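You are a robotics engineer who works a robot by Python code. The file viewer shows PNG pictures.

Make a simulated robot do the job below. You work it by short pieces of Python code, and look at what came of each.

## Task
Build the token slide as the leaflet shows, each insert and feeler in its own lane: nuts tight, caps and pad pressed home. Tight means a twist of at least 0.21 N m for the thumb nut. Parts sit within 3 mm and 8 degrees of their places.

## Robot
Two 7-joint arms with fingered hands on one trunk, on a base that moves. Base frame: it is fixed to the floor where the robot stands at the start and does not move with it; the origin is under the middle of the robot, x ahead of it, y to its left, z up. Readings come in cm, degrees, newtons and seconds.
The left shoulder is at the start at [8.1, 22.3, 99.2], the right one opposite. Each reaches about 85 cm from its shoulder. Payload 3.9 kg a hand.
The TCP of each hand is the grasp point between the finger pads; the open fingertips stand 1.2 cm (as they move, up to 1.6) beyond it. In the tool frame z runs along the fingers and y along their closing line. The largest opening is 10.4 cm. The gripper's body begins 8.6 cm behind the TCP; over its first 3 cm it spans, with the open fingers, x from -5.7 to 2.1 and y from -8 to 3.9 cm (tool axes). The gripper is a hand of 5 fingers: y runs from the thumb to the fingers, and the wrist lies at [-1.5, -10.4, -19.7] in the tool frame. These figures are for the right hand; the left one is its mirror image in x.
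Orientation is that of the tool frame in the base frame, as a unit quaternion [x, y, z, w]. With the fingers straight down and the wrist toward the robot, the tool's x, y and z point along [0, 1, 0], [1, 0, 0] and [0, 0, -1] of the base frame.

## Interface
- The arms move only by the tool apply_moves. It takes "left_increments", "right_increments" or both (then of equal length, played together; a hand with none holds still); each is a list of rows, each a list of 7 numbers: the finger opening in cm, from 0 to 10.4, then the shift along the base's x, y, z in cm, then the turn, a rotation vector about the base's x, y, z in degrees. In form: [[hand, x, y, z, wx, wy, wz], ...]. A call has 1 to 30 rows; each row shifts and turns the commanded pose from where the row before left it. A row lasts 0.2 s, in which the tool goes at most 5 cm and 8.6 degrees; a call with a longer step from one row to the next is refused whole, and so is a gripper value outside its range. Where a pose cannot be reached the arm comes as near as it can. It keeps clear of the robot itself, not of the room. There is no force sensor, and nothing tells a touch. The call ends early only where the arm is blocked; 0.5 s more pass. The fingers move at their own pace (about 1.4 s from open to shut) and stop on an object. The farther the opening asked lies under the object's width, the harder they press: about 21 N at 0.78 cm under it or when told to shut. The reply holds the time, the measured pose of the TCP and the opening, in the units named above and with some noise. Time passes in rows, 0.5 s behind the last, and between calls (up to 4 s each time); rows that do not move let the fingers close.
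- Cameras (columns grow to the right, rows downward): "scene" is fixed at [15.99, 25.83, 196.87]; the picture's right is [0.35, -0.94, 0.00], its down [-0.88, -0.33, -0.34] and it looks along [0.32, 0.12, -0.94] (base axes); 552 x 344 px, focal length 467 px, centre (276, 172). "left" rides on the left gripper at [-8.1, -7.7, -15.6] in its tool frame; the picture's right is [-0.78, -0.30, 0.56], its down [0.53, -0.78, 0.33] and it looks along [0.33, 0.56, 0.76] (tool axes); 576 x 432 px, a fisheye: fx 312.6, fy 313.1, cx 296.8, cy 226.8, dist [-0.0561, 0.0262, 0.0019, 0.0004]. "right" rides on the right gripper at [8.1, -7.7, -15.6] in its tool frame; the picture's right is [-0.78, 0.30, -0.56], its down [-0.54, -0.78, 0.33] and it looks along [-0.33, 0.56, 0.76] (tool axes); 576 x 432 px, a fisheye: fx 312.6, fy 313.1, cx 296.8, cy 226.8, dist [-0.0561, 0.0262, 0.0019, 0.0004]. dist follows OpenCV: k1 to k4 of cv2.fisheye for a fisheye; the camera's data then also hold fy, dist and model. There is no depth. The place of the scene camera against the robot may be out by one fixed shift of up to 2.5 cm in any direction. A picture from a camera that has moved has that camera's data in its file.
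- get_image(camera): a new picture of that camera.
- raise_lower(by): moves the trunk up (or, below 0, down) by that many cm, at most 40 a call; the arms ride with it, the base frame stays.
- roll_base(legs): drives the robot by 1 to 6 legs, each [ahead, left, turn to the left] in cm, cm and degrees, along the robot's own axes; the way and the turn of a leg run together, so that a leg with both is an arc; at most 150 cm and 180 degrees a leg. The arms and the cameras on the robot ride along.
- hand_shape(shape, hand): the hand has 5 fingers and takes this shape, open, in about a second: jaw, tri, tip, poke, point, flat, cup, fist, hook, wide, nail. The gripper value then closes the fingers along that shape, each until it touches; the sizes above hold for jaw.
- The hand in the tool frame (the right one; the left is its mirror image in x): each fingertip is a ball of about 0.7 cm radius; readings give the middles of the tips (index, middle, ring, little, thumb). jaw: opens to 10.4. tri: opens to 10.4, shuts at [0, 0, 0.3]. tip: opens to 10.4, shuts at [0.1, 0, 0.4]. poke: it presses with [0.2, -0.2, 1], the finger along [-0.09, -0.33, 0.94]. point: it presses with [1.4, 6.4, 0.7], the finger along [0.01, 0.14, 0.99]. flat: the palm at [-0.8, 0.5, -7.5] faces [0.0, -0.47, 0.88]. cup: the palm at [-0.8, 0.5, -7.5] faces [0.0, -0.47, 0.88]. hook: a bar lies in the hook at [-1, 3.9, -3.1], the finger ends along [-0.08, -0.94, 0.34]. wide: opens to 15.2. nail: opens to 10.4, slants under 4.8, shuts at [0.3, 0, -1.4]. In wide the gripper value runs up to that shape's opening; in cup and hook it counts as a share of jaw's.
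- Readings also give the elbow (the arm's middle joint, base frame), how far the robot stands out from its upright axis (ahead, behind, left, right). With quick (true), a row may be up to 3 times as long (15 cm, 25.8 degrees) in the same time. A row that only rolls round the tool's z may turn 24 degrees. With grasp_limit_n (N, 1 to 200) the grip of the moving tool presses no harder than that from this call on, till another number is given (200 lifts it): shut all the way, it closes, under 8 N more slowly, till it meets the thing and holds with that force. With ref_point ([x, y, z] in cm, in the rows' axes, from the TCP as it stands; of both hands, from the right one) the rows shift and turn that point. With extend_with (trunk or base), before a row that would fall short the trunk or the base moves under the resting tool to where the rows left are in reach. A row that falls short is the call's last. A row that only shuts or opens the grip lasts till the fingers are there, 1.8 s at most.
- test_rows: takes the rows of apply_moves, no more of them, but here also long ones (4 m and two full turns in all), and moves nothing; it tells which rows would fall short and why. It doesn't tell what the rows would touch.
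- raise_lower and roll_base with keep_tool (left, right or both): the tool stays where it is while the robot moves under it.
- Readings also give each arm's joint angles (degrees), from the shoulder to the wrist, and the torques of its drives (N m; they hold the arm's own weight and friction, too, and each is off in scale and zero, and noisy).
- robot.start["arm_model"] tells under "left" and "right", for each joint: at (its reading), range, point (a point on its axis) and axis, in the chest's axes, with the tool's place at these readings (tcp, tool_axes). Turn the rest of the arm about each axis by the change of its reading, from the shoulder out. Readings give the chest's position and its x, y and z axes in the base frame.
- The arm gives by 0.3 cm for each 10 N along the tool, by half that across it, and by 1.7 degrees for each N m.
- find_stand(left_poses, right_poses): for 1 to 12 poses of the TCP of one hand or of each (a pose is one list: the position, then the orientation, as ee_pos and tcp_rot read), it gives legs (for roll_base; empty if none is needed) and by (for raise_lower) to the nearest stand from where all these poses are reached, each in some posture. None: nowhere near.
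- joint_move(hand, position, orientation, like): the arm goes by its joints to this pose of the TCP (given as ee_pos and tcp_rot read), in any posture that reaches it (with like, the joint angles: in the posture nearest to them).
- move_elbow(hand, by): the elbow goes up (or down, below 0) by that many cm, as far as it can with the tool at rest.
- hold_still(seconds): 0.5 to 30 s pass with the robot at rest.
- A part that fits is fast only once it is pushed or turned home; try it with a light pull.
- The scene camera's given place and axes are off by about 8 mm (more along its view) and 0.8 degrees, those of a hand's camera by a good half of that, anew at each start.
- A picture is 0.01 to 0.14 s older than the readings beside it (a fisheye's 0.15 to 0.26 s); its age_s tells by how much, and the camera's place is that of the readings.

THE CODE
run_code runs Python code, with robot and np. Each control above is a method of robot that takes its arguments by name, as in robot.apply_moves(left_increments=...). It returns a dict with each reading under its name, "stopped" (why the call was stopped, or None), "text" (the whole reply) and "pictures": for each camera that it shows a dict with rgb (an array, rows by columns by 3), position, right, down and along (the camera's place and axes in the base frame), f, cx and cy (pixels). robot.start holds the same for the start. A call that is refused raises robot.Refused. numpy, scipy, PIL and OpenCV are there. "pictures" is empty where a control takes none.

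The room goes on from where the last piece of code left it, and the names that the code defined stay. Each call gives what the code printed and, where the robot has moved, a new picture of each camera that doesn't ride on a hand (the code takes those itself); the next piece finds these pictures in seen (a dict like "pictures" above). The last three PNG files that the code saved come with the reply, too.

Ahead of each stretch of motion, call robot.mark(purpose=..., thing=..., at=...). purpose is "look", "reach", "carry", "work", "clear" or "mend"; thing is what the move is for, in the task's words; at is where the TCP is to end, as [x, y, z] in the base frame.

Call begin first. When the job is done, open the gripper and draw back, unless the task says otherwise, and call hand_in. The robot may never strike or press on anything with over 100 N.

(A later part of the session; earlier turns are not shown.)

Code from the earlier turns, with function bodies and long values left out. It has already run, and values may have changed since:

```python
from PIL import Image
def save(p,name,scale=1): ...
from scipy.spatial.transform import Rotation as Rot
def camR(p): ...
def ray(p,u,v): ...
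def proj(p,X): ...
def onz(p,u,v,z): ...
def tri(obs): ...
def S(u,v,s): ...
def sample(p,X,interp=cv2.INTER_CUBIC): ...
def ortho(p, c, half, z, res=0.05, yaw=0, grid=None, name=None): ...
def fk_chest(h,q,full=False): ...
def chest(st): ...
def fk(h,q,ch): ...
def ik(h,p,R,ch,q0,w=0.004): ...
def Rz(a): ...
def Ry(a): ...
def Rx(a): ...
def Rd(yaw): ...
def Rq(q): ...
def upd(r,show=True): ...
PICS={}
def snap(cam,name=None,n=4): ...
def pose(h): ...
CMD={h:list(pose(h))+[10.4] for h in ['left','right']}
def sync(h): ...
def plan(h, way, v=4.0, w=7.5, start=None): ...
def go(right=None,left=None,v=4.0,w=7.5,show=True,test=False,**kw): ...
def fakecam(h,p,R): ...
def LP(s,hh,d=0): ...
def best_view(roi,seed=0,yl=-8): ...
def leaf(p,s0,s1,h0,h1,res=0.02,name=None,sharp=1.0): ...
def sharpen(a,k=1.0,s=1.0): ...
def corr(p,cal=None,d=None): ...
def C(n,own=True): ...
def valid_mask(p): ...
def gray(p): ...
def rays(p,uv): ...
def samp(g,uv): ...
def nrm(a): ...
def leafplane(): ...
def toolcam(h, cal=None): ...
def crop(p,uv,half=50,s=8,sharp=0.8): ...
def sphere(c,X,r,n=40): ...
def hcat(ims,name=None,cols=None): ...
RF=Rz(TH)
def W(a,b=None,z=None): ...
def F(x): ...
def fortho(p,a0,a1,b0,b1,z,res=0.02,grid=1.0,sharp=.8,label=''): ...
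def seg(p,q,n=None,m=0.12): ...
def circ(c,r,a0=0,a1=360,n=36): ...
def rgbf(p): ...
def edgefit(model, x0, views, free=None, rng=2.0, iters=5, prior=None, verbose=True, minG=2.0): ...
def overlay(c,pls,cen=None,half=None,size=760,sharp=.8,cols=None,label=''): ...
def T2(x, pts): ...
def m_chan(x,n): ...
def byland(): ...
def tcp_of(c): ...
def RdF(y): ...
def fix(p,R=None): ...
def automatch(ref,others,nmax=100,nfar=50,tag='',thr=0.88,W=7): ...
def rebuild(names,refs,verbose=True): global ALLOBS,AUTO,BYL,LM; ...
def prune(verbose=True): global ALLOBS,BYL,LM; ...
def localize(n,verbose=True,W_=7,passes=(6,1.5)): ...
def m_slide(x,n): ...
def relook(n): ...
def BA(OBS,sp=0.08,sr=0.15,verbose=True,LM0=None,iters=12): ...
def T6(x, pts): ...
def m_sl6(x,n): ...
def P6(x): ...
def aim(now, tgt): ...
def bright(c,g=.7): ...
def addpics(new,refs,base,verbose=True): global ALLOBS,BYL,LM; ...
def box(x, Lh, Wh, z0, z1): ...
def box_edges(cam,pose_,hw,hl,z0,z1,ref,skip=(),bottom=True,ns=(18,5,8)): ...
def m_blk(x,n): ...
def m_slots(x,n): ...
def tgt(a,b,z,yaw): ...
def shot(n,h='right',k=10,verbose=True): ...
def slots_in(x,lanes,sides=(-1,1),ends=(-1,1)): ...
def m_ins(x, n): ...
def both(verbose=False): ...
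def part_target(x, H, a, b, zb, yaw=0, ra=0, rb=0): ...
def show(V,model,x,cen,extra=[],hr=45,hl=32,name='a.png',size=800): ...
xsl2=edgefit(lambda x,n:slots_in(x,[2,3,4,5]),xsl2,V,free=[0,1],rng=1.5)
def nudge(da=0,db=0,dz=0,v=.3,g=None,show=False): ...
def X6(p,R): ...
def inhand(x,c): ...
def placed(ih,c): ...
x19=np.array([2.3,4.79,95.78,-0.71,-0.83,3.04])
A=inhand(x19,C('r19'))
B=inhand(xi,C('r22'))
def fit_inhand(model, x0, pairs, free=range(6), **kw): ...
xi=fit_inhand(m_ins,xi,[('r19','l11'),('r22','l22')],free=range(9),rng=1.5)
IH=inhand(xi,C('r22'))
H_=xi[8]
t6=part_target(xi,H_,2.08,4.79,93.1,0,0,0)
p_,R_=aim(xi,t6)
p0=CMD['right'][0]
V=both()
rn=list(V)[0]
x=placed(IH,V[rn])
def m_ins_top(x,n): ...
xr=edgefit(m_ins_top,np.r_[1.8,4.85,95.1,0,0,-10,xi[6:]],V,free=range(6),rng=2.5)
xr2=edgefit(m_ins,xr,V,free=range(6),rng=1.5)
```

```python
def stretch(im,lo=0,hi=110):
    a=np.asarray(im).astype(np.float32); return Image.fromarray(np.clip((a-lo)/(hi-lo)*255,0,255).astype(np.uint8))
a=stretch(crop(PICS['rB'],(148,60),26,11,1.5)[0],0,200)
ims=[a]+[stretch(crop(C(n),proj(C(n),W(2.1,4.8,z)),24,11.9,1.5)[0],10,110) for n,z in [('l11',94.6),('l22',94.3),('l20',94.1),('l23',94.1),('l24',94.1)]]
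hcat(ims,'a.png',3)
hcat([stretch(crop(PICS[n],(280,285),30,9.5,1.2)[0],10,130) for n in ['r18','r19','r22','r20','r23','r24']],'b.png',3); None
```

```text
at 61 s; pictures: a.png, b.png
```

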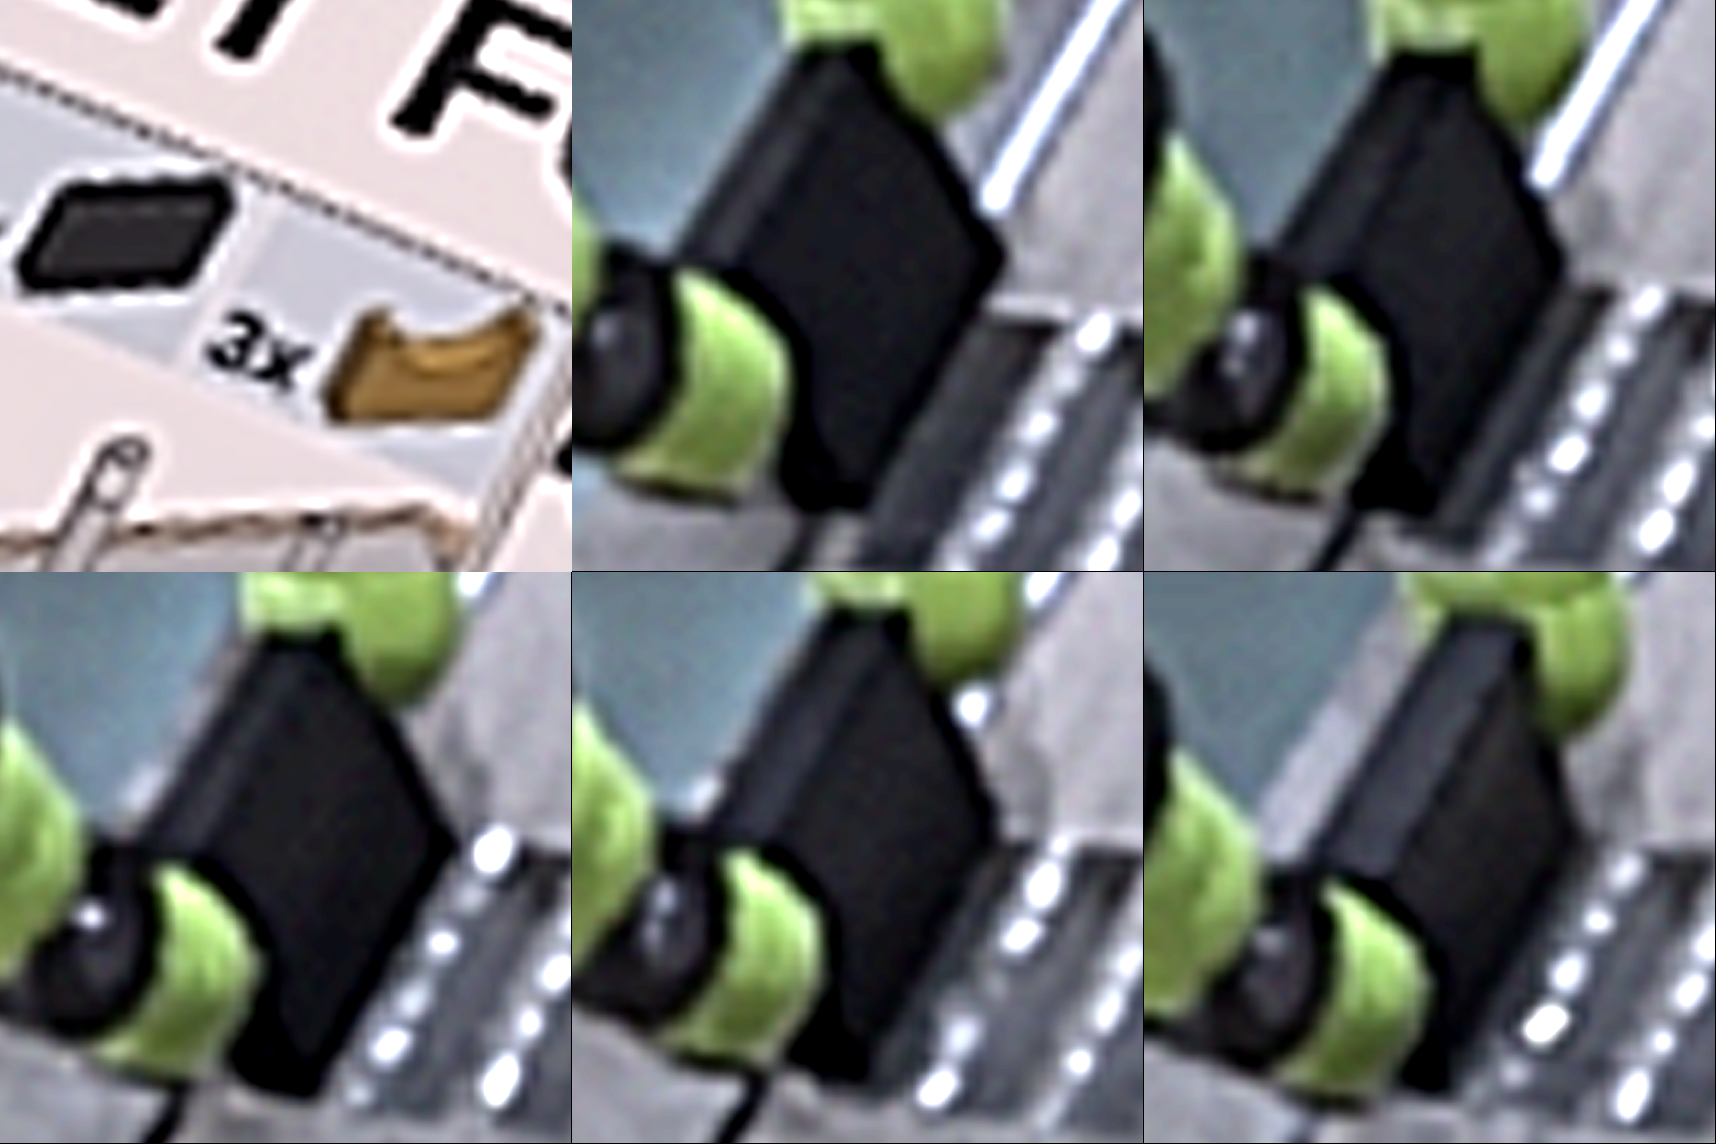

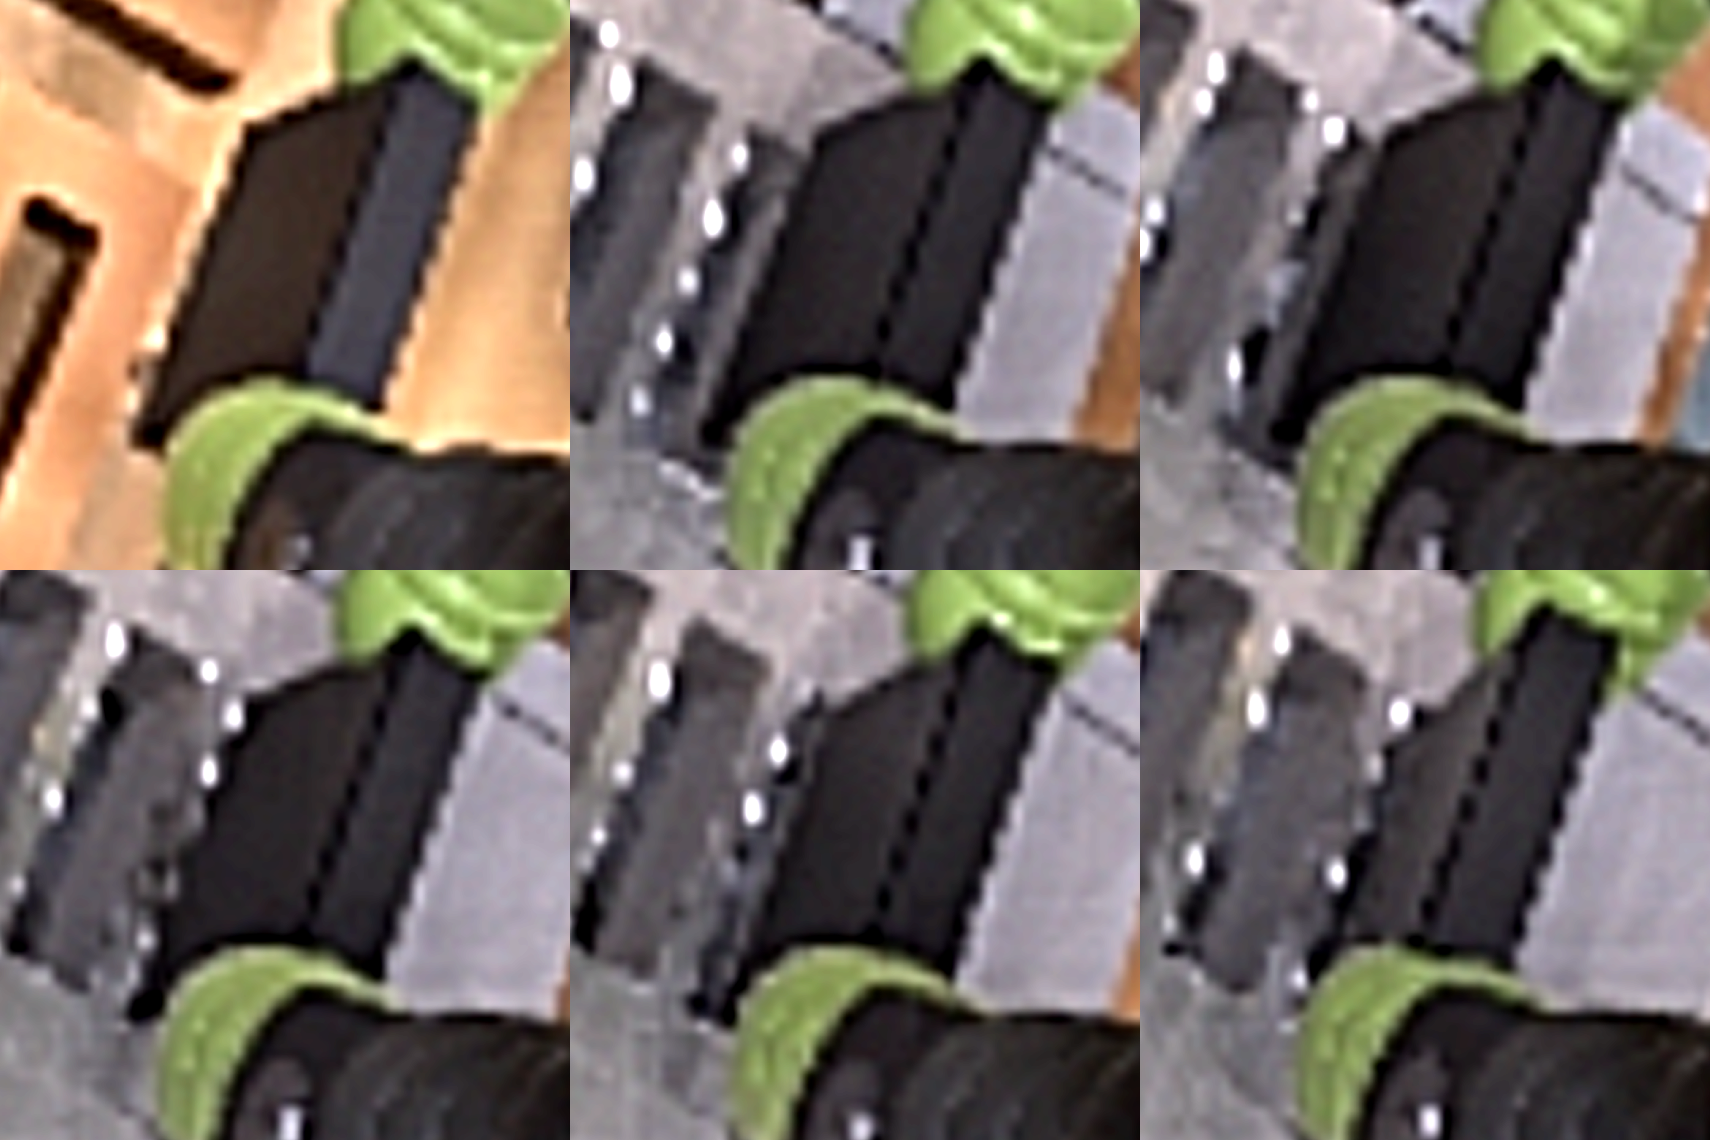

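```python
robot.mark(purpose='mend',thing='black insert',at=list(W(2.0,4.8,94.4)))
nudge(0,0,1.1,.4)
V=both(); rn=list(V)[0]
xr=edgefit(m_ins,np.r_[1.75,4.8,95.9,0,0,-13,xi[6:]],V,free=range(6),rng=2.5); print('bottom',F(T6(xr,[0,0,-H_])),inhand(xr,V[rn])[0])
xr9=edgefit(m_ins,xr,V,rng=1.5); print('bottom',F(T6(xr9,[0,0,-xr9[8]])))
show(V,m_ins,xr9,W(1.8,4.8,94.6),slots_in(xsl2,[1]),hr=35,hl=25)
hcat([stretch(crop(PICS[n],(280,285),30,9.5,1.2)[0],10,130) for n in ['r20','r21',rn]],'b.png',3); None
```

```text
pic 25 lm 121 222 tcp(F) [ 2.    4.73 95.6 ] seen-cmd [ 0.13 -0.22  0.02] w 2.02
fit [ 1.98  4.88 95.69 -0.64 -2.13 -7.58  0.59  2.56  2.14] sd [0.01 0.03 0.01 0.73 1.07 0.4 ] rms 0.25
bottom [ 2.26  4.8  93.57] [ 0.01  0.15 -0.09]
fit [  1.93   4.87  95.68  -0.88  -1.87 -10.06   0.68   2.53   2.14] sd [0.02 0.03 0.03 0.77 1.18 0.6  0.01 0.04 0.04] rms 0.30
bottom [ 2.3   4.8  93.58]
at 63 s; pictures: scene, a.png, b.png
```

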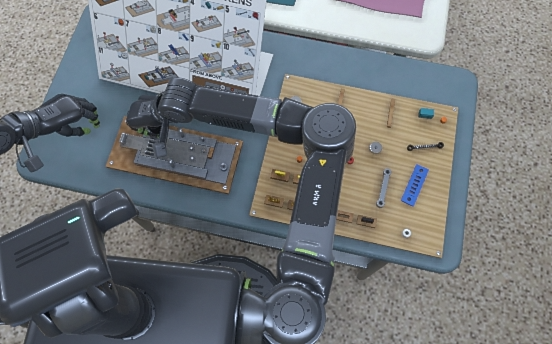

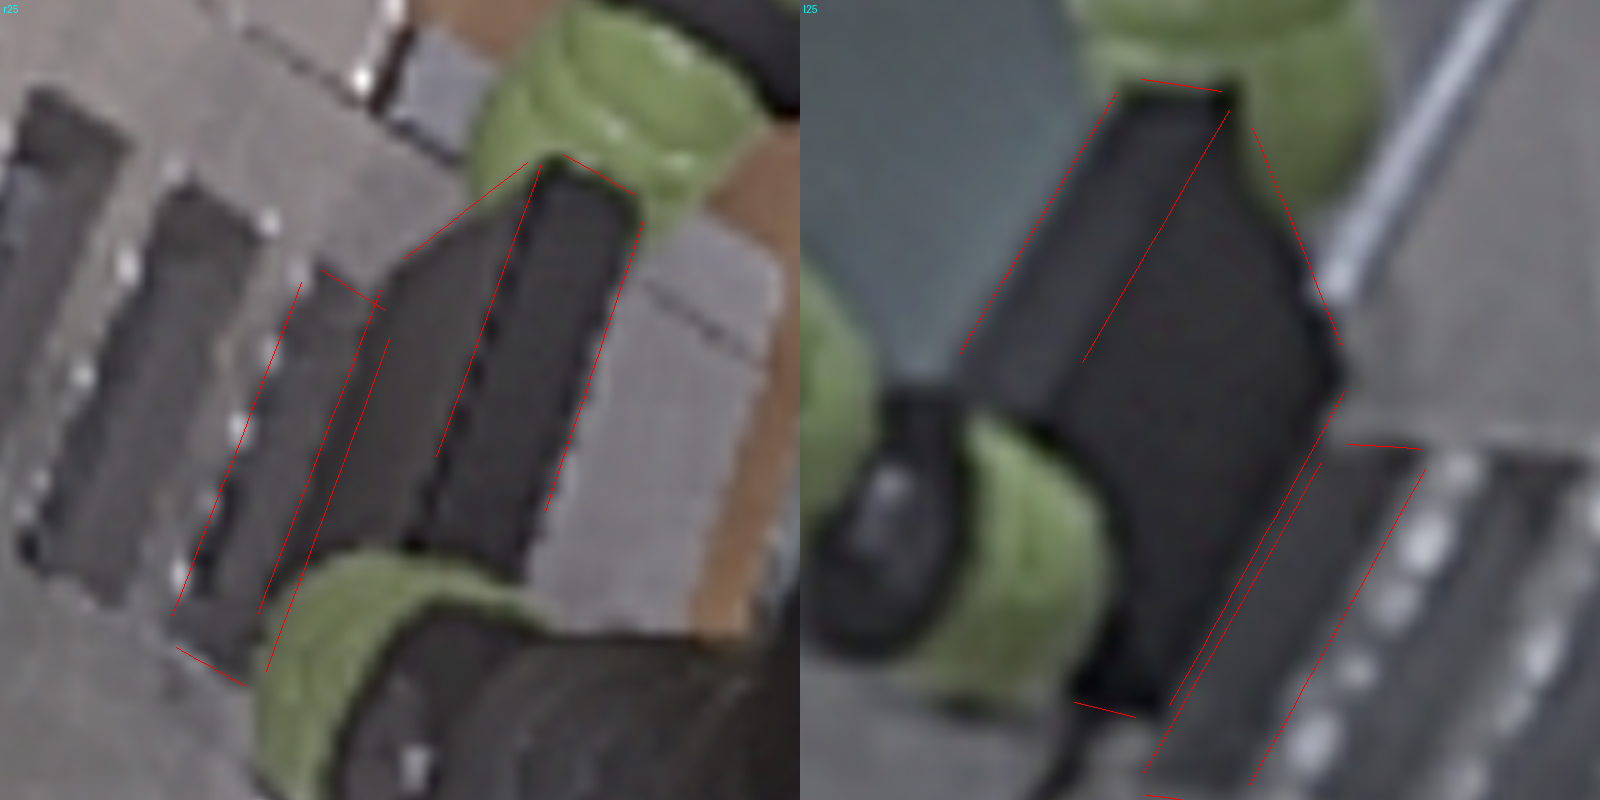

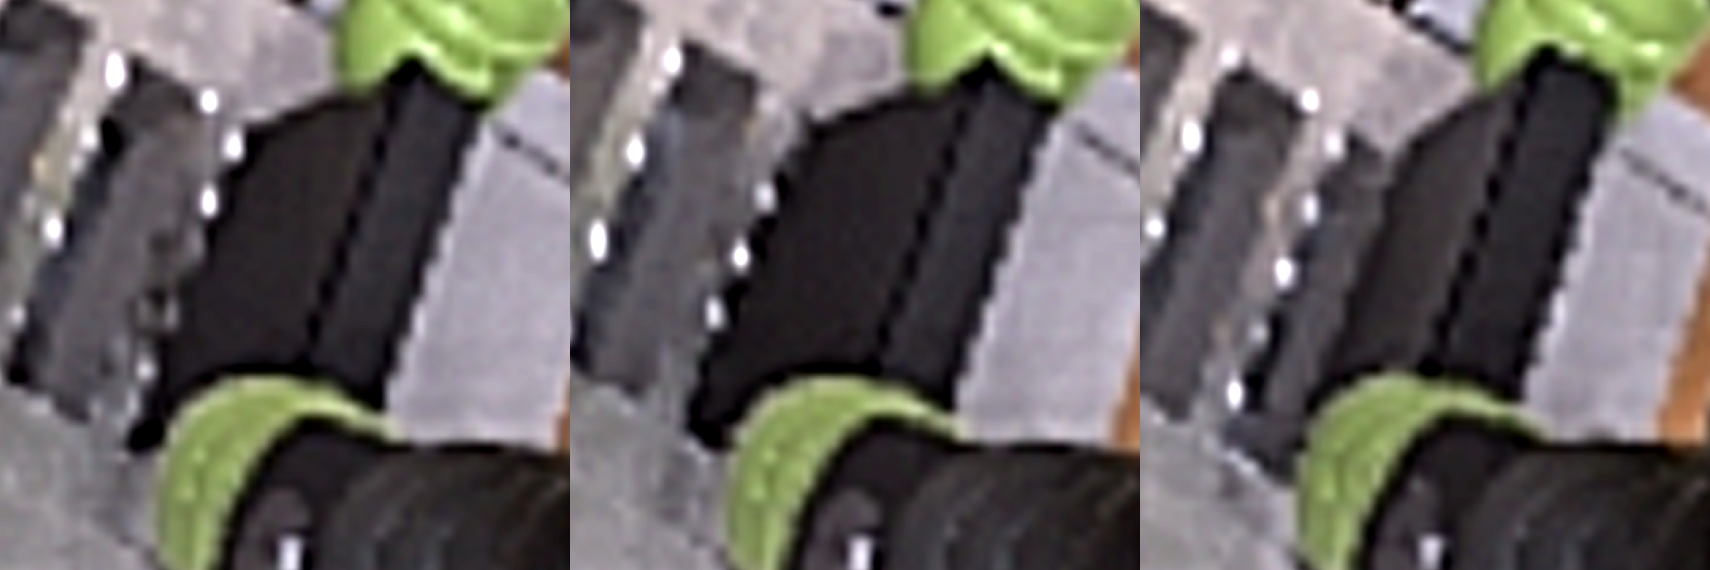

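```python
for rn_,ln2,z,rc,lc_ in [('r19','l11',94.6,[(250,130),(133,440)],[(296,510),(431,255)]),('r22','l22',94.3,[(248,135),(133,440)],[(292,512),(418,268)])]:
    c0=proj(C(ln2),W(2.1,4.8,z))-24
    for a,b in zip(rc,lc_):
        X,e=tri([(C(rn_),250+a[0]/9.5,255+a[1]/9.5),(C(ln2),c0[0]+b[0]/11.9,c0[1]+b[1]/11.9)]); print(rn_,F(X),e)
print(F(C('l11')['position']),F(C('r19')['position']))
# the slot walls seen from straight above and from the side
hcat([fortho(bright(C(n)),-3.2,3.2,2.5,8,92.94,0.01,grid=.5,label=n) for n in ['r14','r19','l11']],'a.png')
hcat([stretch(crop(PICS[n],(285,280),35,8,1.2)[0],10,200) for n in ['r16','r17','r18']],'b.png',3); None
```

```text
r19 [ 1.91  6.03 93.64] [array([-0.4,  0. ]), array([-0.3, -0.1])]
r19 [ 1.95  3.47 93.65] [array([0.2, 0. ]), array([0.2, 0. ])]
r22 [ 1.91  6.06 93.33] [array([-0.1, -0. ]), array([-0.1, -0. ])]
r22 [ 2.05  3.54 93.26] [array([0.4, 0. ]), array([0.3, 0.1])]
[-13.61  19.37 109.54] [ -5.72  -3.33 111.71]
at 63 s; pictures: a.png, b.png
```

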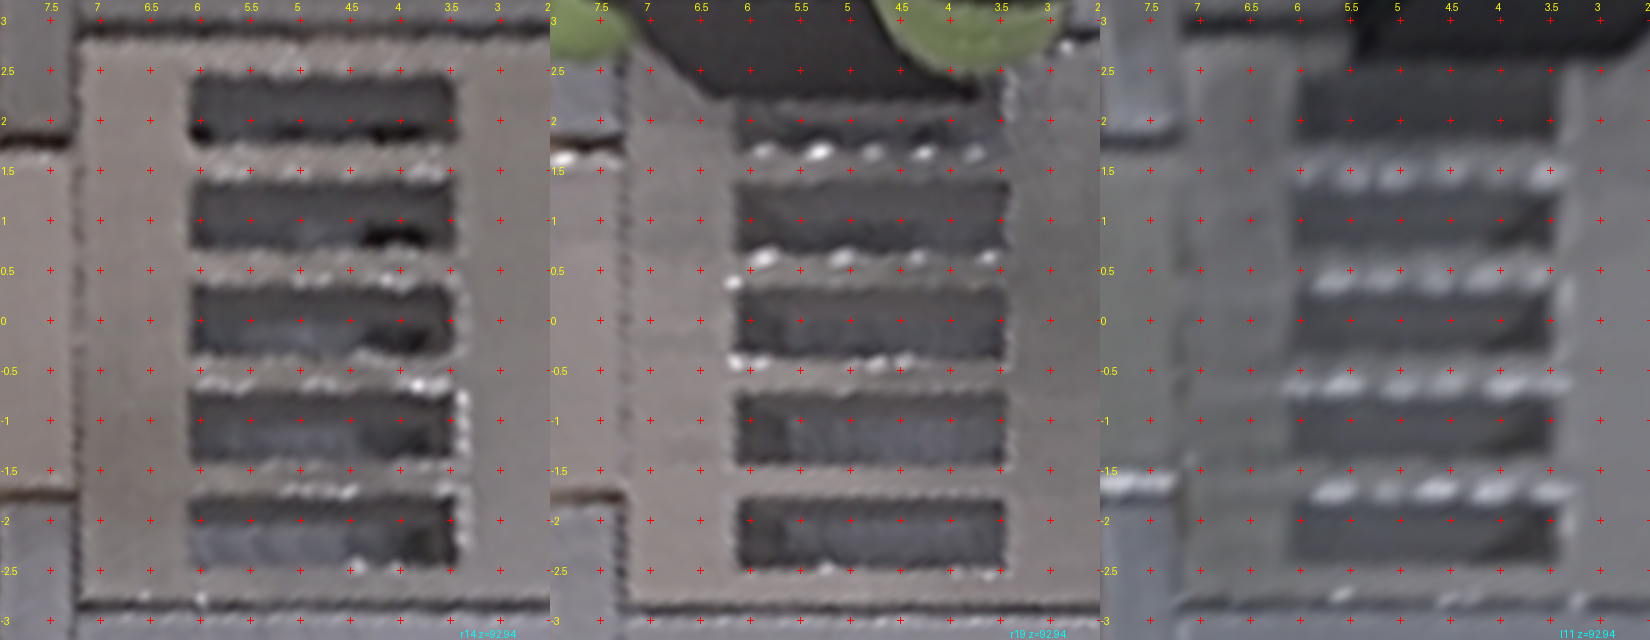

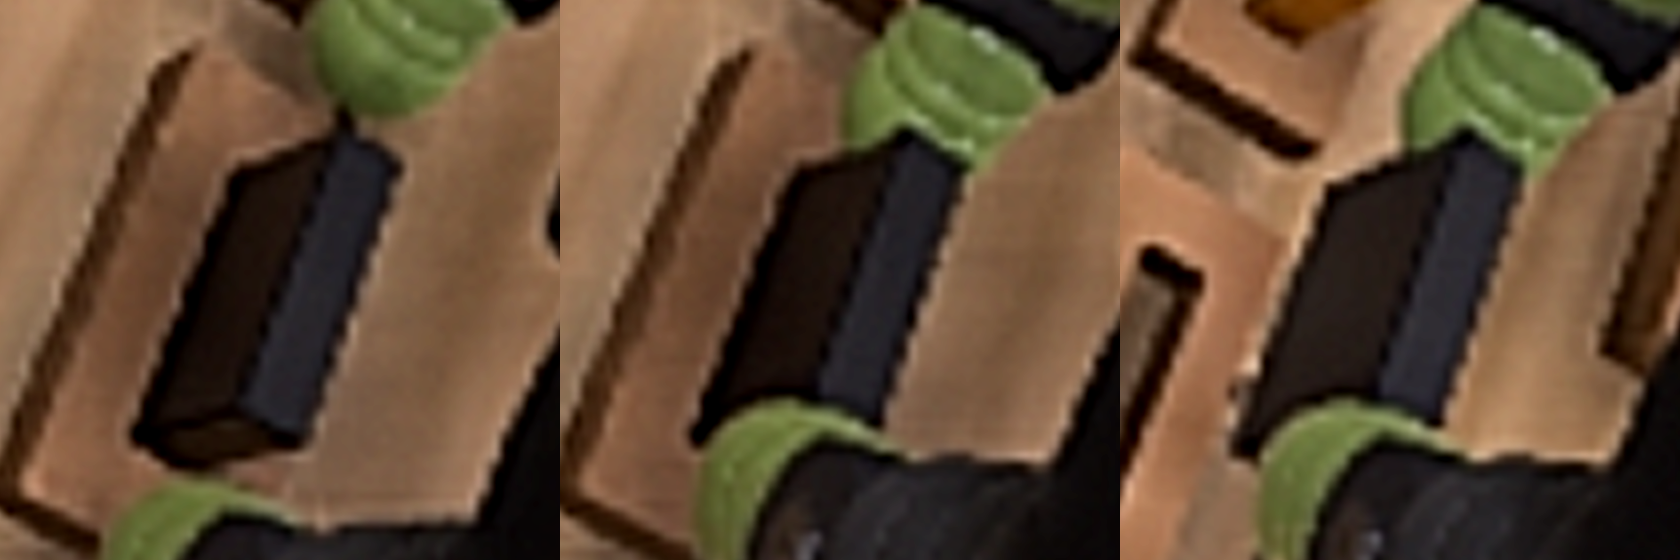

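```python
def m_ins(x,n):
    w,l_,H=x[6]/2,x[7]/2,x[8]
    if n[0]=='r': E=[seg((-w,-.9,-H),(-w,l_,-H),18),seg((-w,-.6,0),(-w,.9,0),8),seg((w,-.8,0),(w,.8,0),10),seg((-w,l_,-1.05),(-w,l_,-H),14,.1)]
    else: E=[seg((-w,-l_,-H),(-w,l_,-H),18),seg((w,-.9,0),(w,.7,0),10),seg((-w,-l_,-1.05),(-w,-l_,-H),14,.1),seg((-w,l_,-H),(w,l_,-H),8,.12),seg((-w,-.9,0),(-w,.7,0),6)]
    return [T6(x,e) for e in E]
def foot(x): return F(T6(x,[[-x[6]/2,x[7]/2,-x[8]],[-x[6]/2,-x[7]/2,-x[8]]]))
PR=[1,1,1,2,1.5,10,.03,.03,.05]
for pr in [('r19','l11'),('r22','l22')]:
    x=edgefit(m_ins,np.r_[placed(IH,C(pr[0])),.62,2.56,2.14],{n:C(n) for n in pr},free=range(9),rng=1.5,prior=PR); print(foot(x).ravel())
xr=edgefit(m_ins,np.r_[xr[:3],-.2,0,-8,.62,2.56,2.14],V,free=range(6),rng=2,prior=PR); print(foot(xr).ravel())
show(V,m_ins,xr,W(1.8,4.8,94.6),slots_in(xsl2,[1]),hr=30,hl=22)
```

```text
fit [ 2.28  4.8  95.8  -1.04 -1.03  2.43  0.59  2.58  2.17] sd [0.02 0.05 0.03 0.92 1.18 0.75 0.02 0.03 0.04] rms 0.12
[ 1.92  6.06 93.62  1.87  3.48 93.66]
fit [ 2.07  4.82 95.48  1.19  0.86 -3.84  0.59  2.57  2.16] sd [0.03 0.06 0.04 1.06 1.33 0.89 0.02 0.03 0.05] rms 0.14
[ 1.89  6.13 93.33  1.95  3.56 93.29]
fit [ 1.93  4.91 95.71 -1.65 -2.37 -8.82  0.62  2.56  2.14] sd [0.02 0.06 0.02 1.1  1.49 0.47] rms 0.26
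[ 1.99  6.1  93.49  1.92  3.54 93.6 ]
at 63 s; pictures: a.png
```

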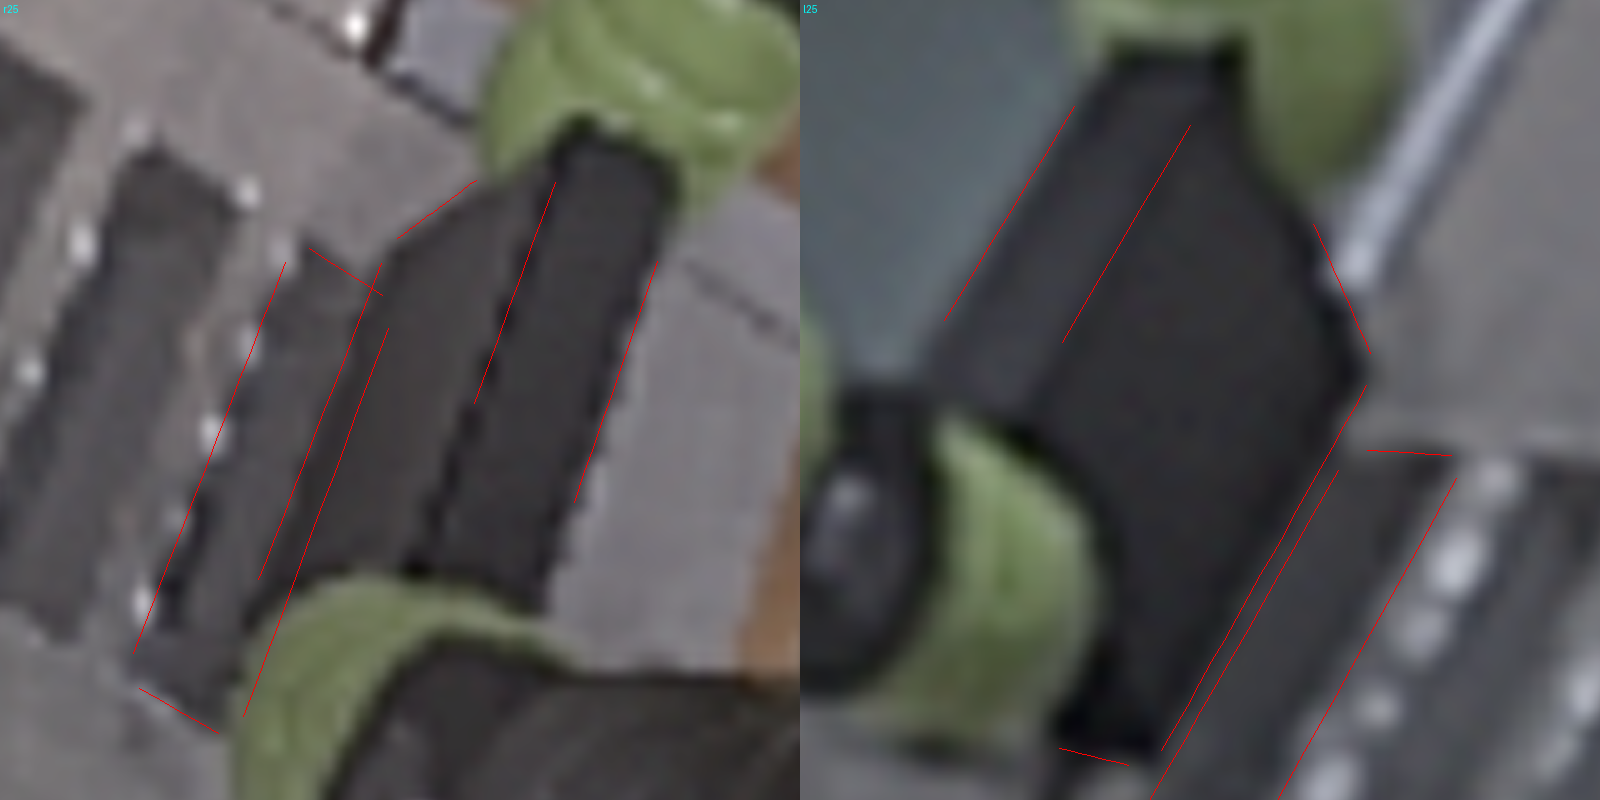

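```python
def corner_target(x,loc,pos,yaw,ra,rb):
    v=Rz(yaw)@Rx(ra)@Ry(rb)@np.array(loc,float); return np.r_[np.array(pos)-v,yaw,ra,rb]
xr[3]=-0.9; xr[4]=-1.4; xr=edgefit(m_ins,xr,V,free=[0,1,2,5],rng=1.5,prior=PR); print(foot(xr).ravel())
IH=inhand(xr,V[rn]); DIM=xr[6:9]; LOC=[-DIM[0]/2,DIM[1]/2,-DIM[2]]
ZS=92.94; NEAR=lambda k:-0.012+(3-k)*1.05-0.35; BL_=6.11
t6=corner_target(xr,LOC,[NEAR(1)+.17,BL_-.07,ZS-.05],0,-3,-14)
p_,R_=aim(xr,t6); go(right=[(p_+[0,0,.3],R_,None,.4),(p_,R_,None,.15)],w=4,show=False)
V=both(); rn=list(V)[0]; x=np.r_[placed(IH,V[rn]),DIM]; print(x,foot(x).ravel())
show(V,m_ins,x,W(1.8,4.8,94),slots_in(xsl2,[1]),hr=30,hl=22)
```

```text
fit [ 1.94  4.87 95.7  -0.9  -1.4  -8.88  0.62  2.56  2.14] sd [0.02 0.01 0.02 0.42] rms 0.25
[ 1.98  6.1  93.51  1.94  3.54 93.57]
pic 26 lm 108 224 tcp(F) [ 1.74  4.75 95.15] seen-cmd [ 0.1  -0.21  0.16] w 2.02
[  1.66   4.88  95.24   0.21  -3.11 -14.34   0.62   2.56   2.14] [ 1.89  6.05 93.02  1.9   3.49 93.16]
at 64 s; pictures: scene, a.png
```

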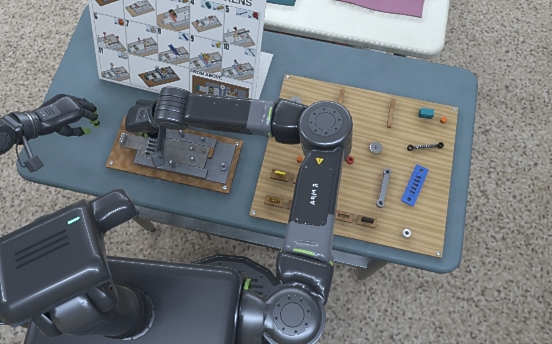

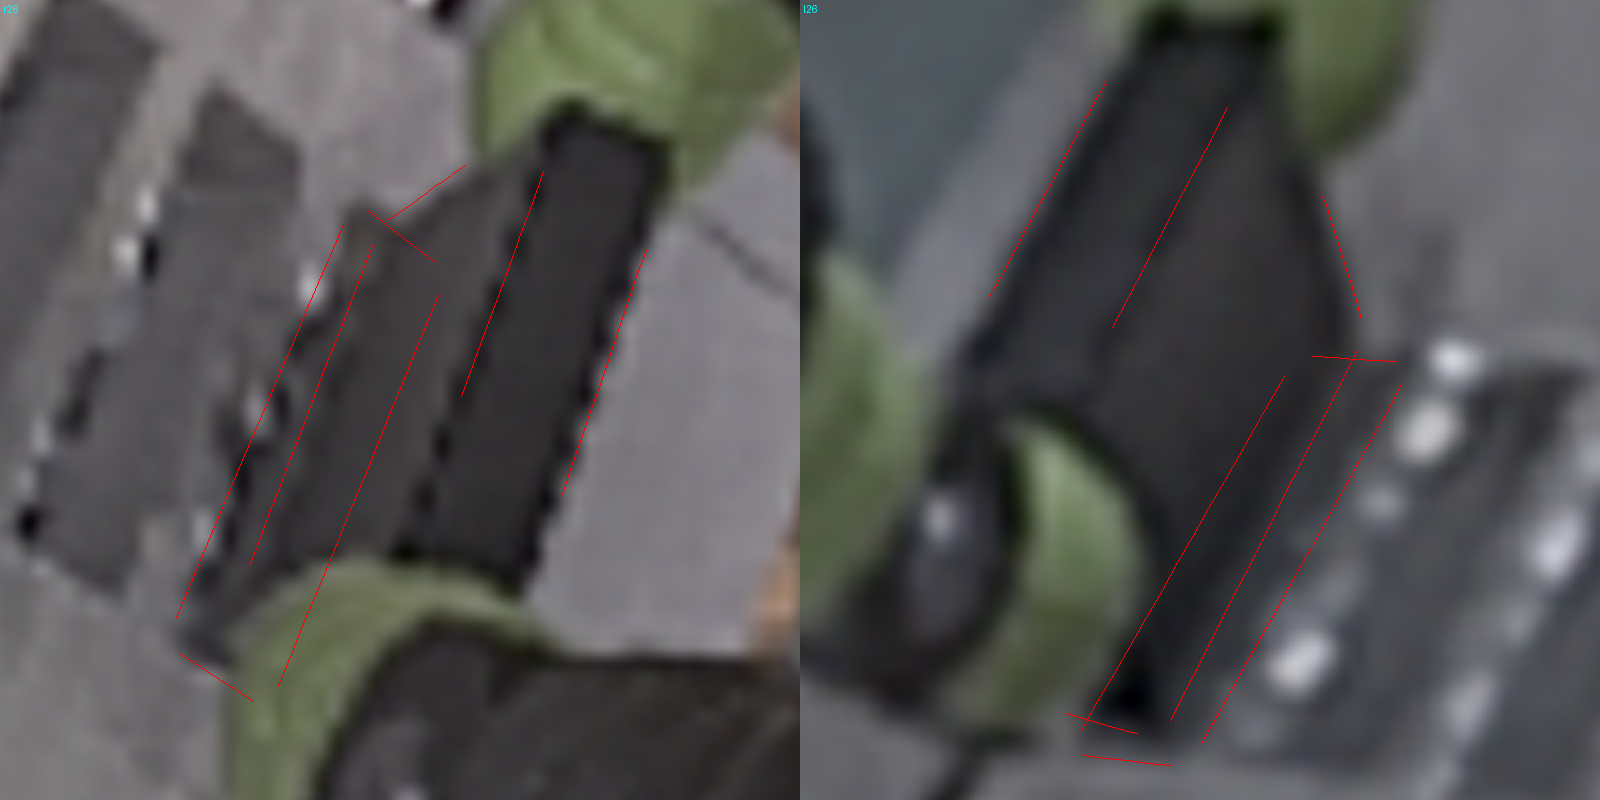

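```python
p0=CMD['right'][0]
go(right=[(p0+RF@[0,0,-.10],None,None),(p0+RF@[-.1,.02,-.12],None,None),(p0+RF@[-.2,.04,-.14],None,None),(p0+RF@[-.22,.04,-.28],None,None),(p0+RF@[-.22,.04,-.42],None,None)],show=False)
V=both(); rn=list(V)[0]; x=np.r_[placed(IH,V[rn]),DIM]; print(x,foot(x).ravel())
show(V,m_ins,x,W(1.8,4.8,94),slots_in(xsl2,[1]),hr=30,hl=22)
```

```text
pic 27 lm 111 222 tcp(F) [ 1.42  4.79 94.88] seen-cmd [ 0.   -0.2   0.31] w 2.03
[  1.34   4.93  94.97   0.21  -3.05 -14.43   0.62   2.56   2.14] [ 1.57  6.1  92.76  1.58  3.54 92.89]
at 66 s; pictures: scene, a.png
```

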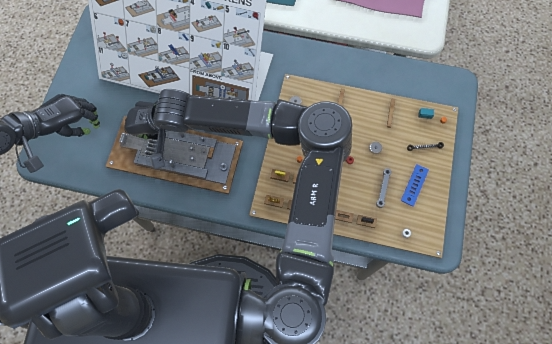

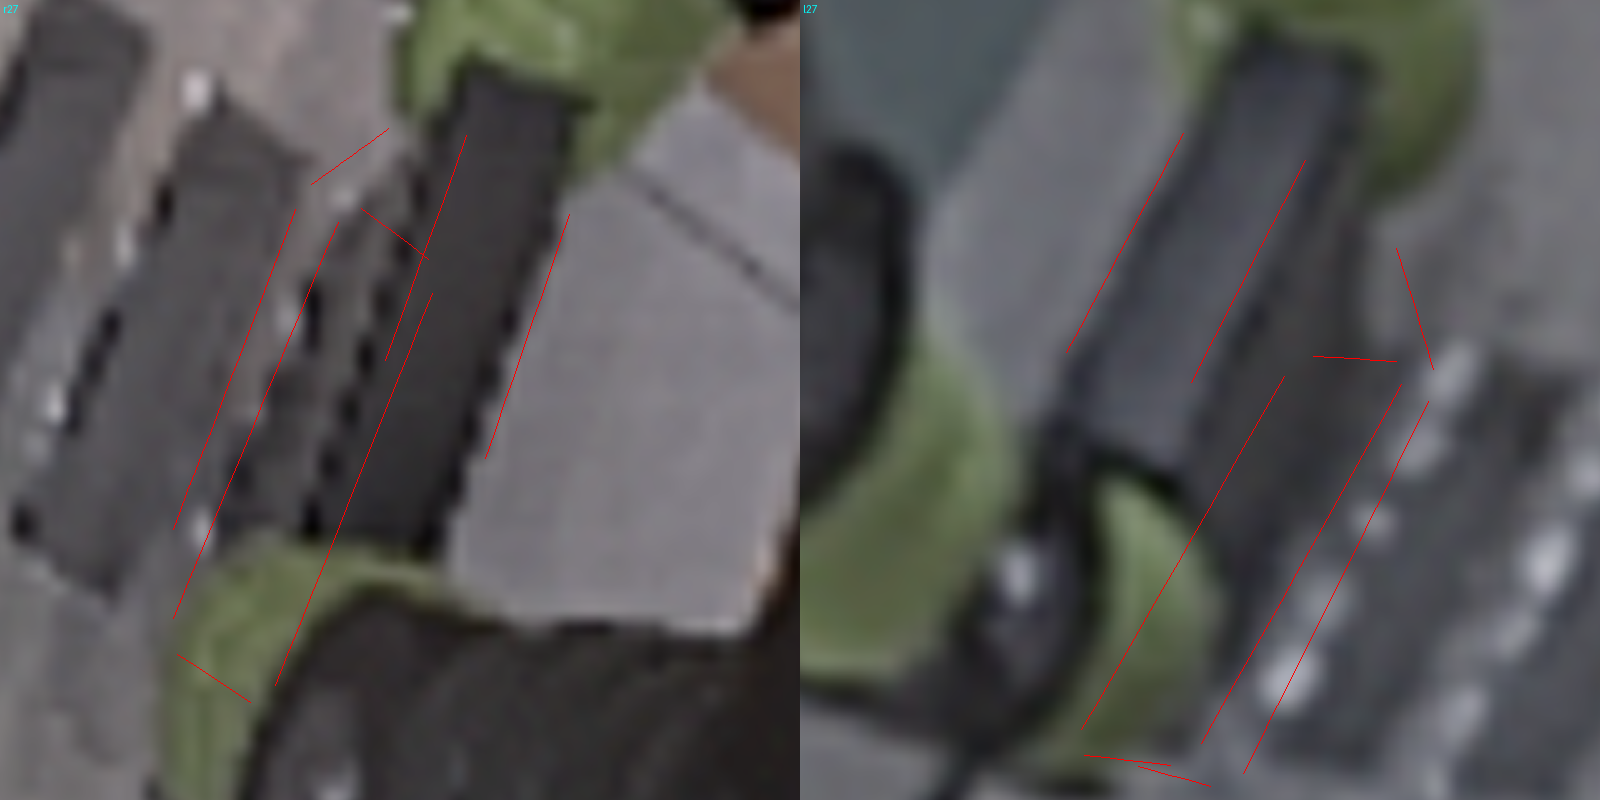

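```python
def m_ins2(x,n):
    w,l_,H=x[6]/2,x[7]/2,x[8]
    if n[0]=='r': E=[seg((-w,-.6,0),(-w,.9,0),12),seg((w,-.8,0),(w,1.1,0),14),seg((-w,l_,0),(w,l_,0),8,.1),seg((-w,l_,-1.2),(-w,l_,-1.9),6,.1)]
    else: E=[seg((w,-1.1,0),(w,.7,0),14),seg((-w,-l_,-1.05),(-w,-l_,-1.9),14,.1),seg((-w,-1.1,0),(-w,.7,0),10),seg((-w,-l_,0),(w,-l_,0),8,.1)]
    return [T6(x,e) for e in E]
xq=edgefit(m_ins2,np.r_[1.2,4.9,94.95,0,-3,-27,DIM],V,free=range(6),rng=2,prior=PR); print(foot(xq).ravel(), F(T6(xq,[[.31,1.28,-2.14],[.31,-1.28,-2.14]])).ravel(),inhand(xq,V[rn])[0],IH[0])
xq2=edgefit(m_ins2,xq,V,free=range(8),rng=1.5,prior=[1,1,1,2,1.5,10,.1,.1,.05])
show(V,m_ins2,xq2,W(1.6,4.8,94),slots_in(xsl2,[1]),hr=30,hl=22)
hcat([stretch(crop(PICS[n],(280,285),30,9.5,1.2)[0],10,130) for n in ['r25','r26',rn]],'b.png',3); None
```

```text
fit [  1.16   4.78  95.11   3.09  -1.1  -26.64   0.62   2.56   2.14] sd [0.02 0.04 0.02 1.06 2.31 0.56] rms 0.36
[ 1.77  6.06 93.04  1.91  3.5  93.08] [ 2.33  6.09 93.31  2.47  3.54 93.36] [ 0.22 -0.   -0.27] [ 0.06  0.14 -0.1 ]
fit [  1.09   4.79  95.17   3.13  -0.68 -28.02   0.67   2.43   2.14] sd [0.06 0.04 0.07 1.03 1.75 0.67 0.02 0.13] rms 0.26
at 66 s; pictures: a.png, b.png
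```

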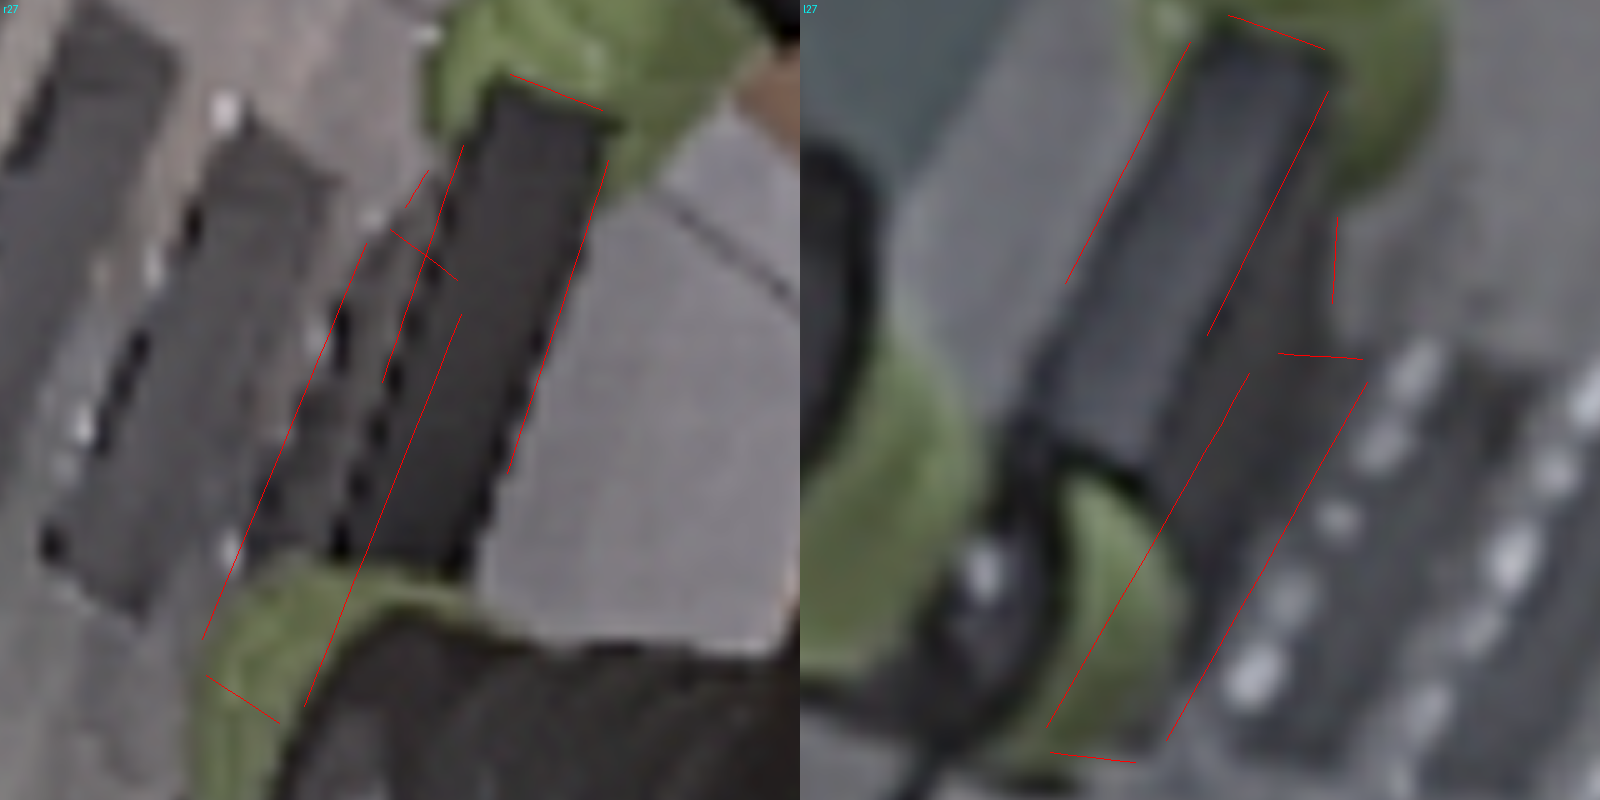

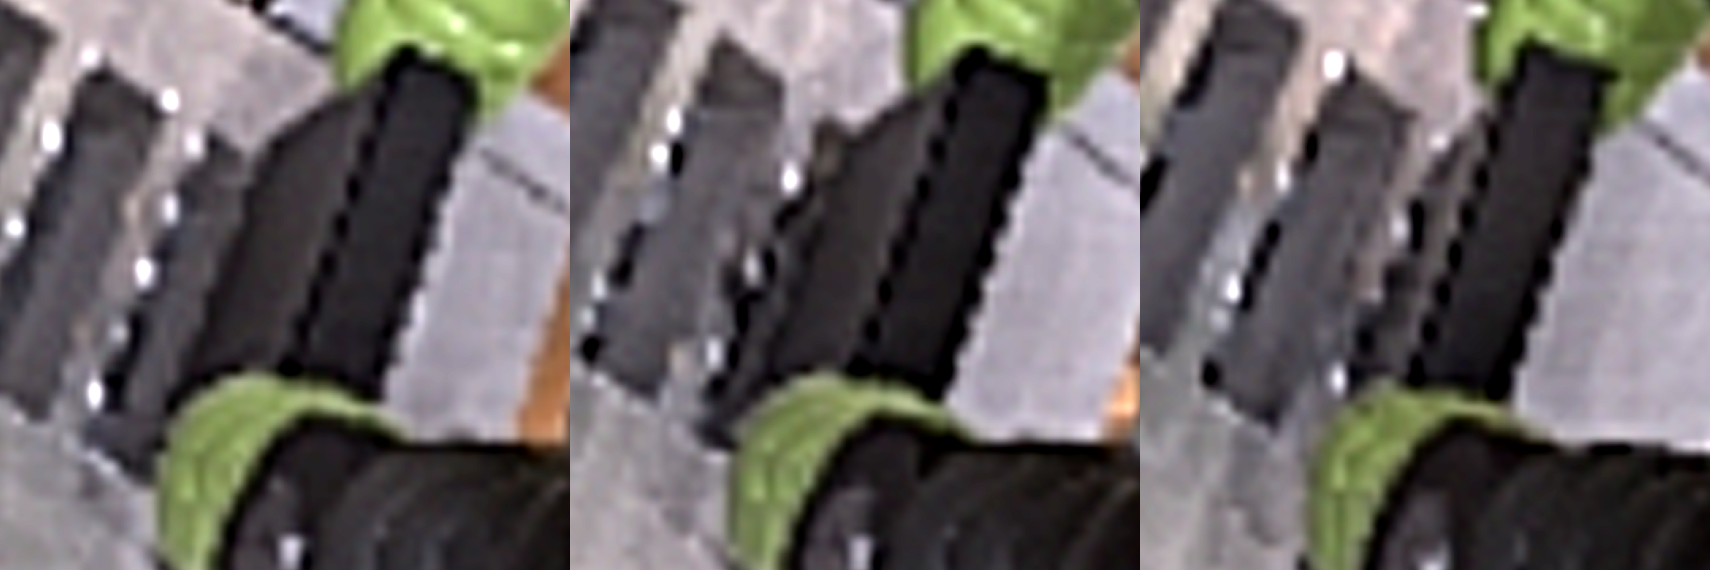

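```python
xq=np.r_[1.22,4.88,95.0,0.2,-3,-26.6,DIM]
t6=corner_target(xq,LOC,[NEAR(1)+.15,BL_-.3,ZS+.55],0,-8,-12)
p_,R_=aim(xq,t6); go(right=[(CMD['right'][0]+[0,0,.7],None,None,.4),(p_+[0,0,.15],R_,None,.5)],w=5,show=False)
V=both(); rn=list(V)[0]
xr=edgefit(m_ins,np.r_[t6,DIM],V,free=range(6),rng=3,prior=PR); print(foot(xr).ravel(),inhand(xr,V[rn])[0])
show(V,m_ins,xr,W(1.8,4.8,94.6),slots_in(xsl2,[1]),hr=30,hl=22)
```

```text
pic 28 lm 81 212 tcp(F) [ 2.04  4.71 95.51] seen-cmd [ 0.13 -0.23  0.03] w 1.96
fit [ 2.01  4.78 95.63  2.87 -6.61  0.64  0.62  2.56  2.14] sd [0.02 0.05 0.02 1.02 1.44 0.57] rms 0.37
[ 1.62  5.79 93.36  1.75  3.25 93.66] [ 0.04  0.06 -0.12]
at 68 s; pictures: scene, a.png
```

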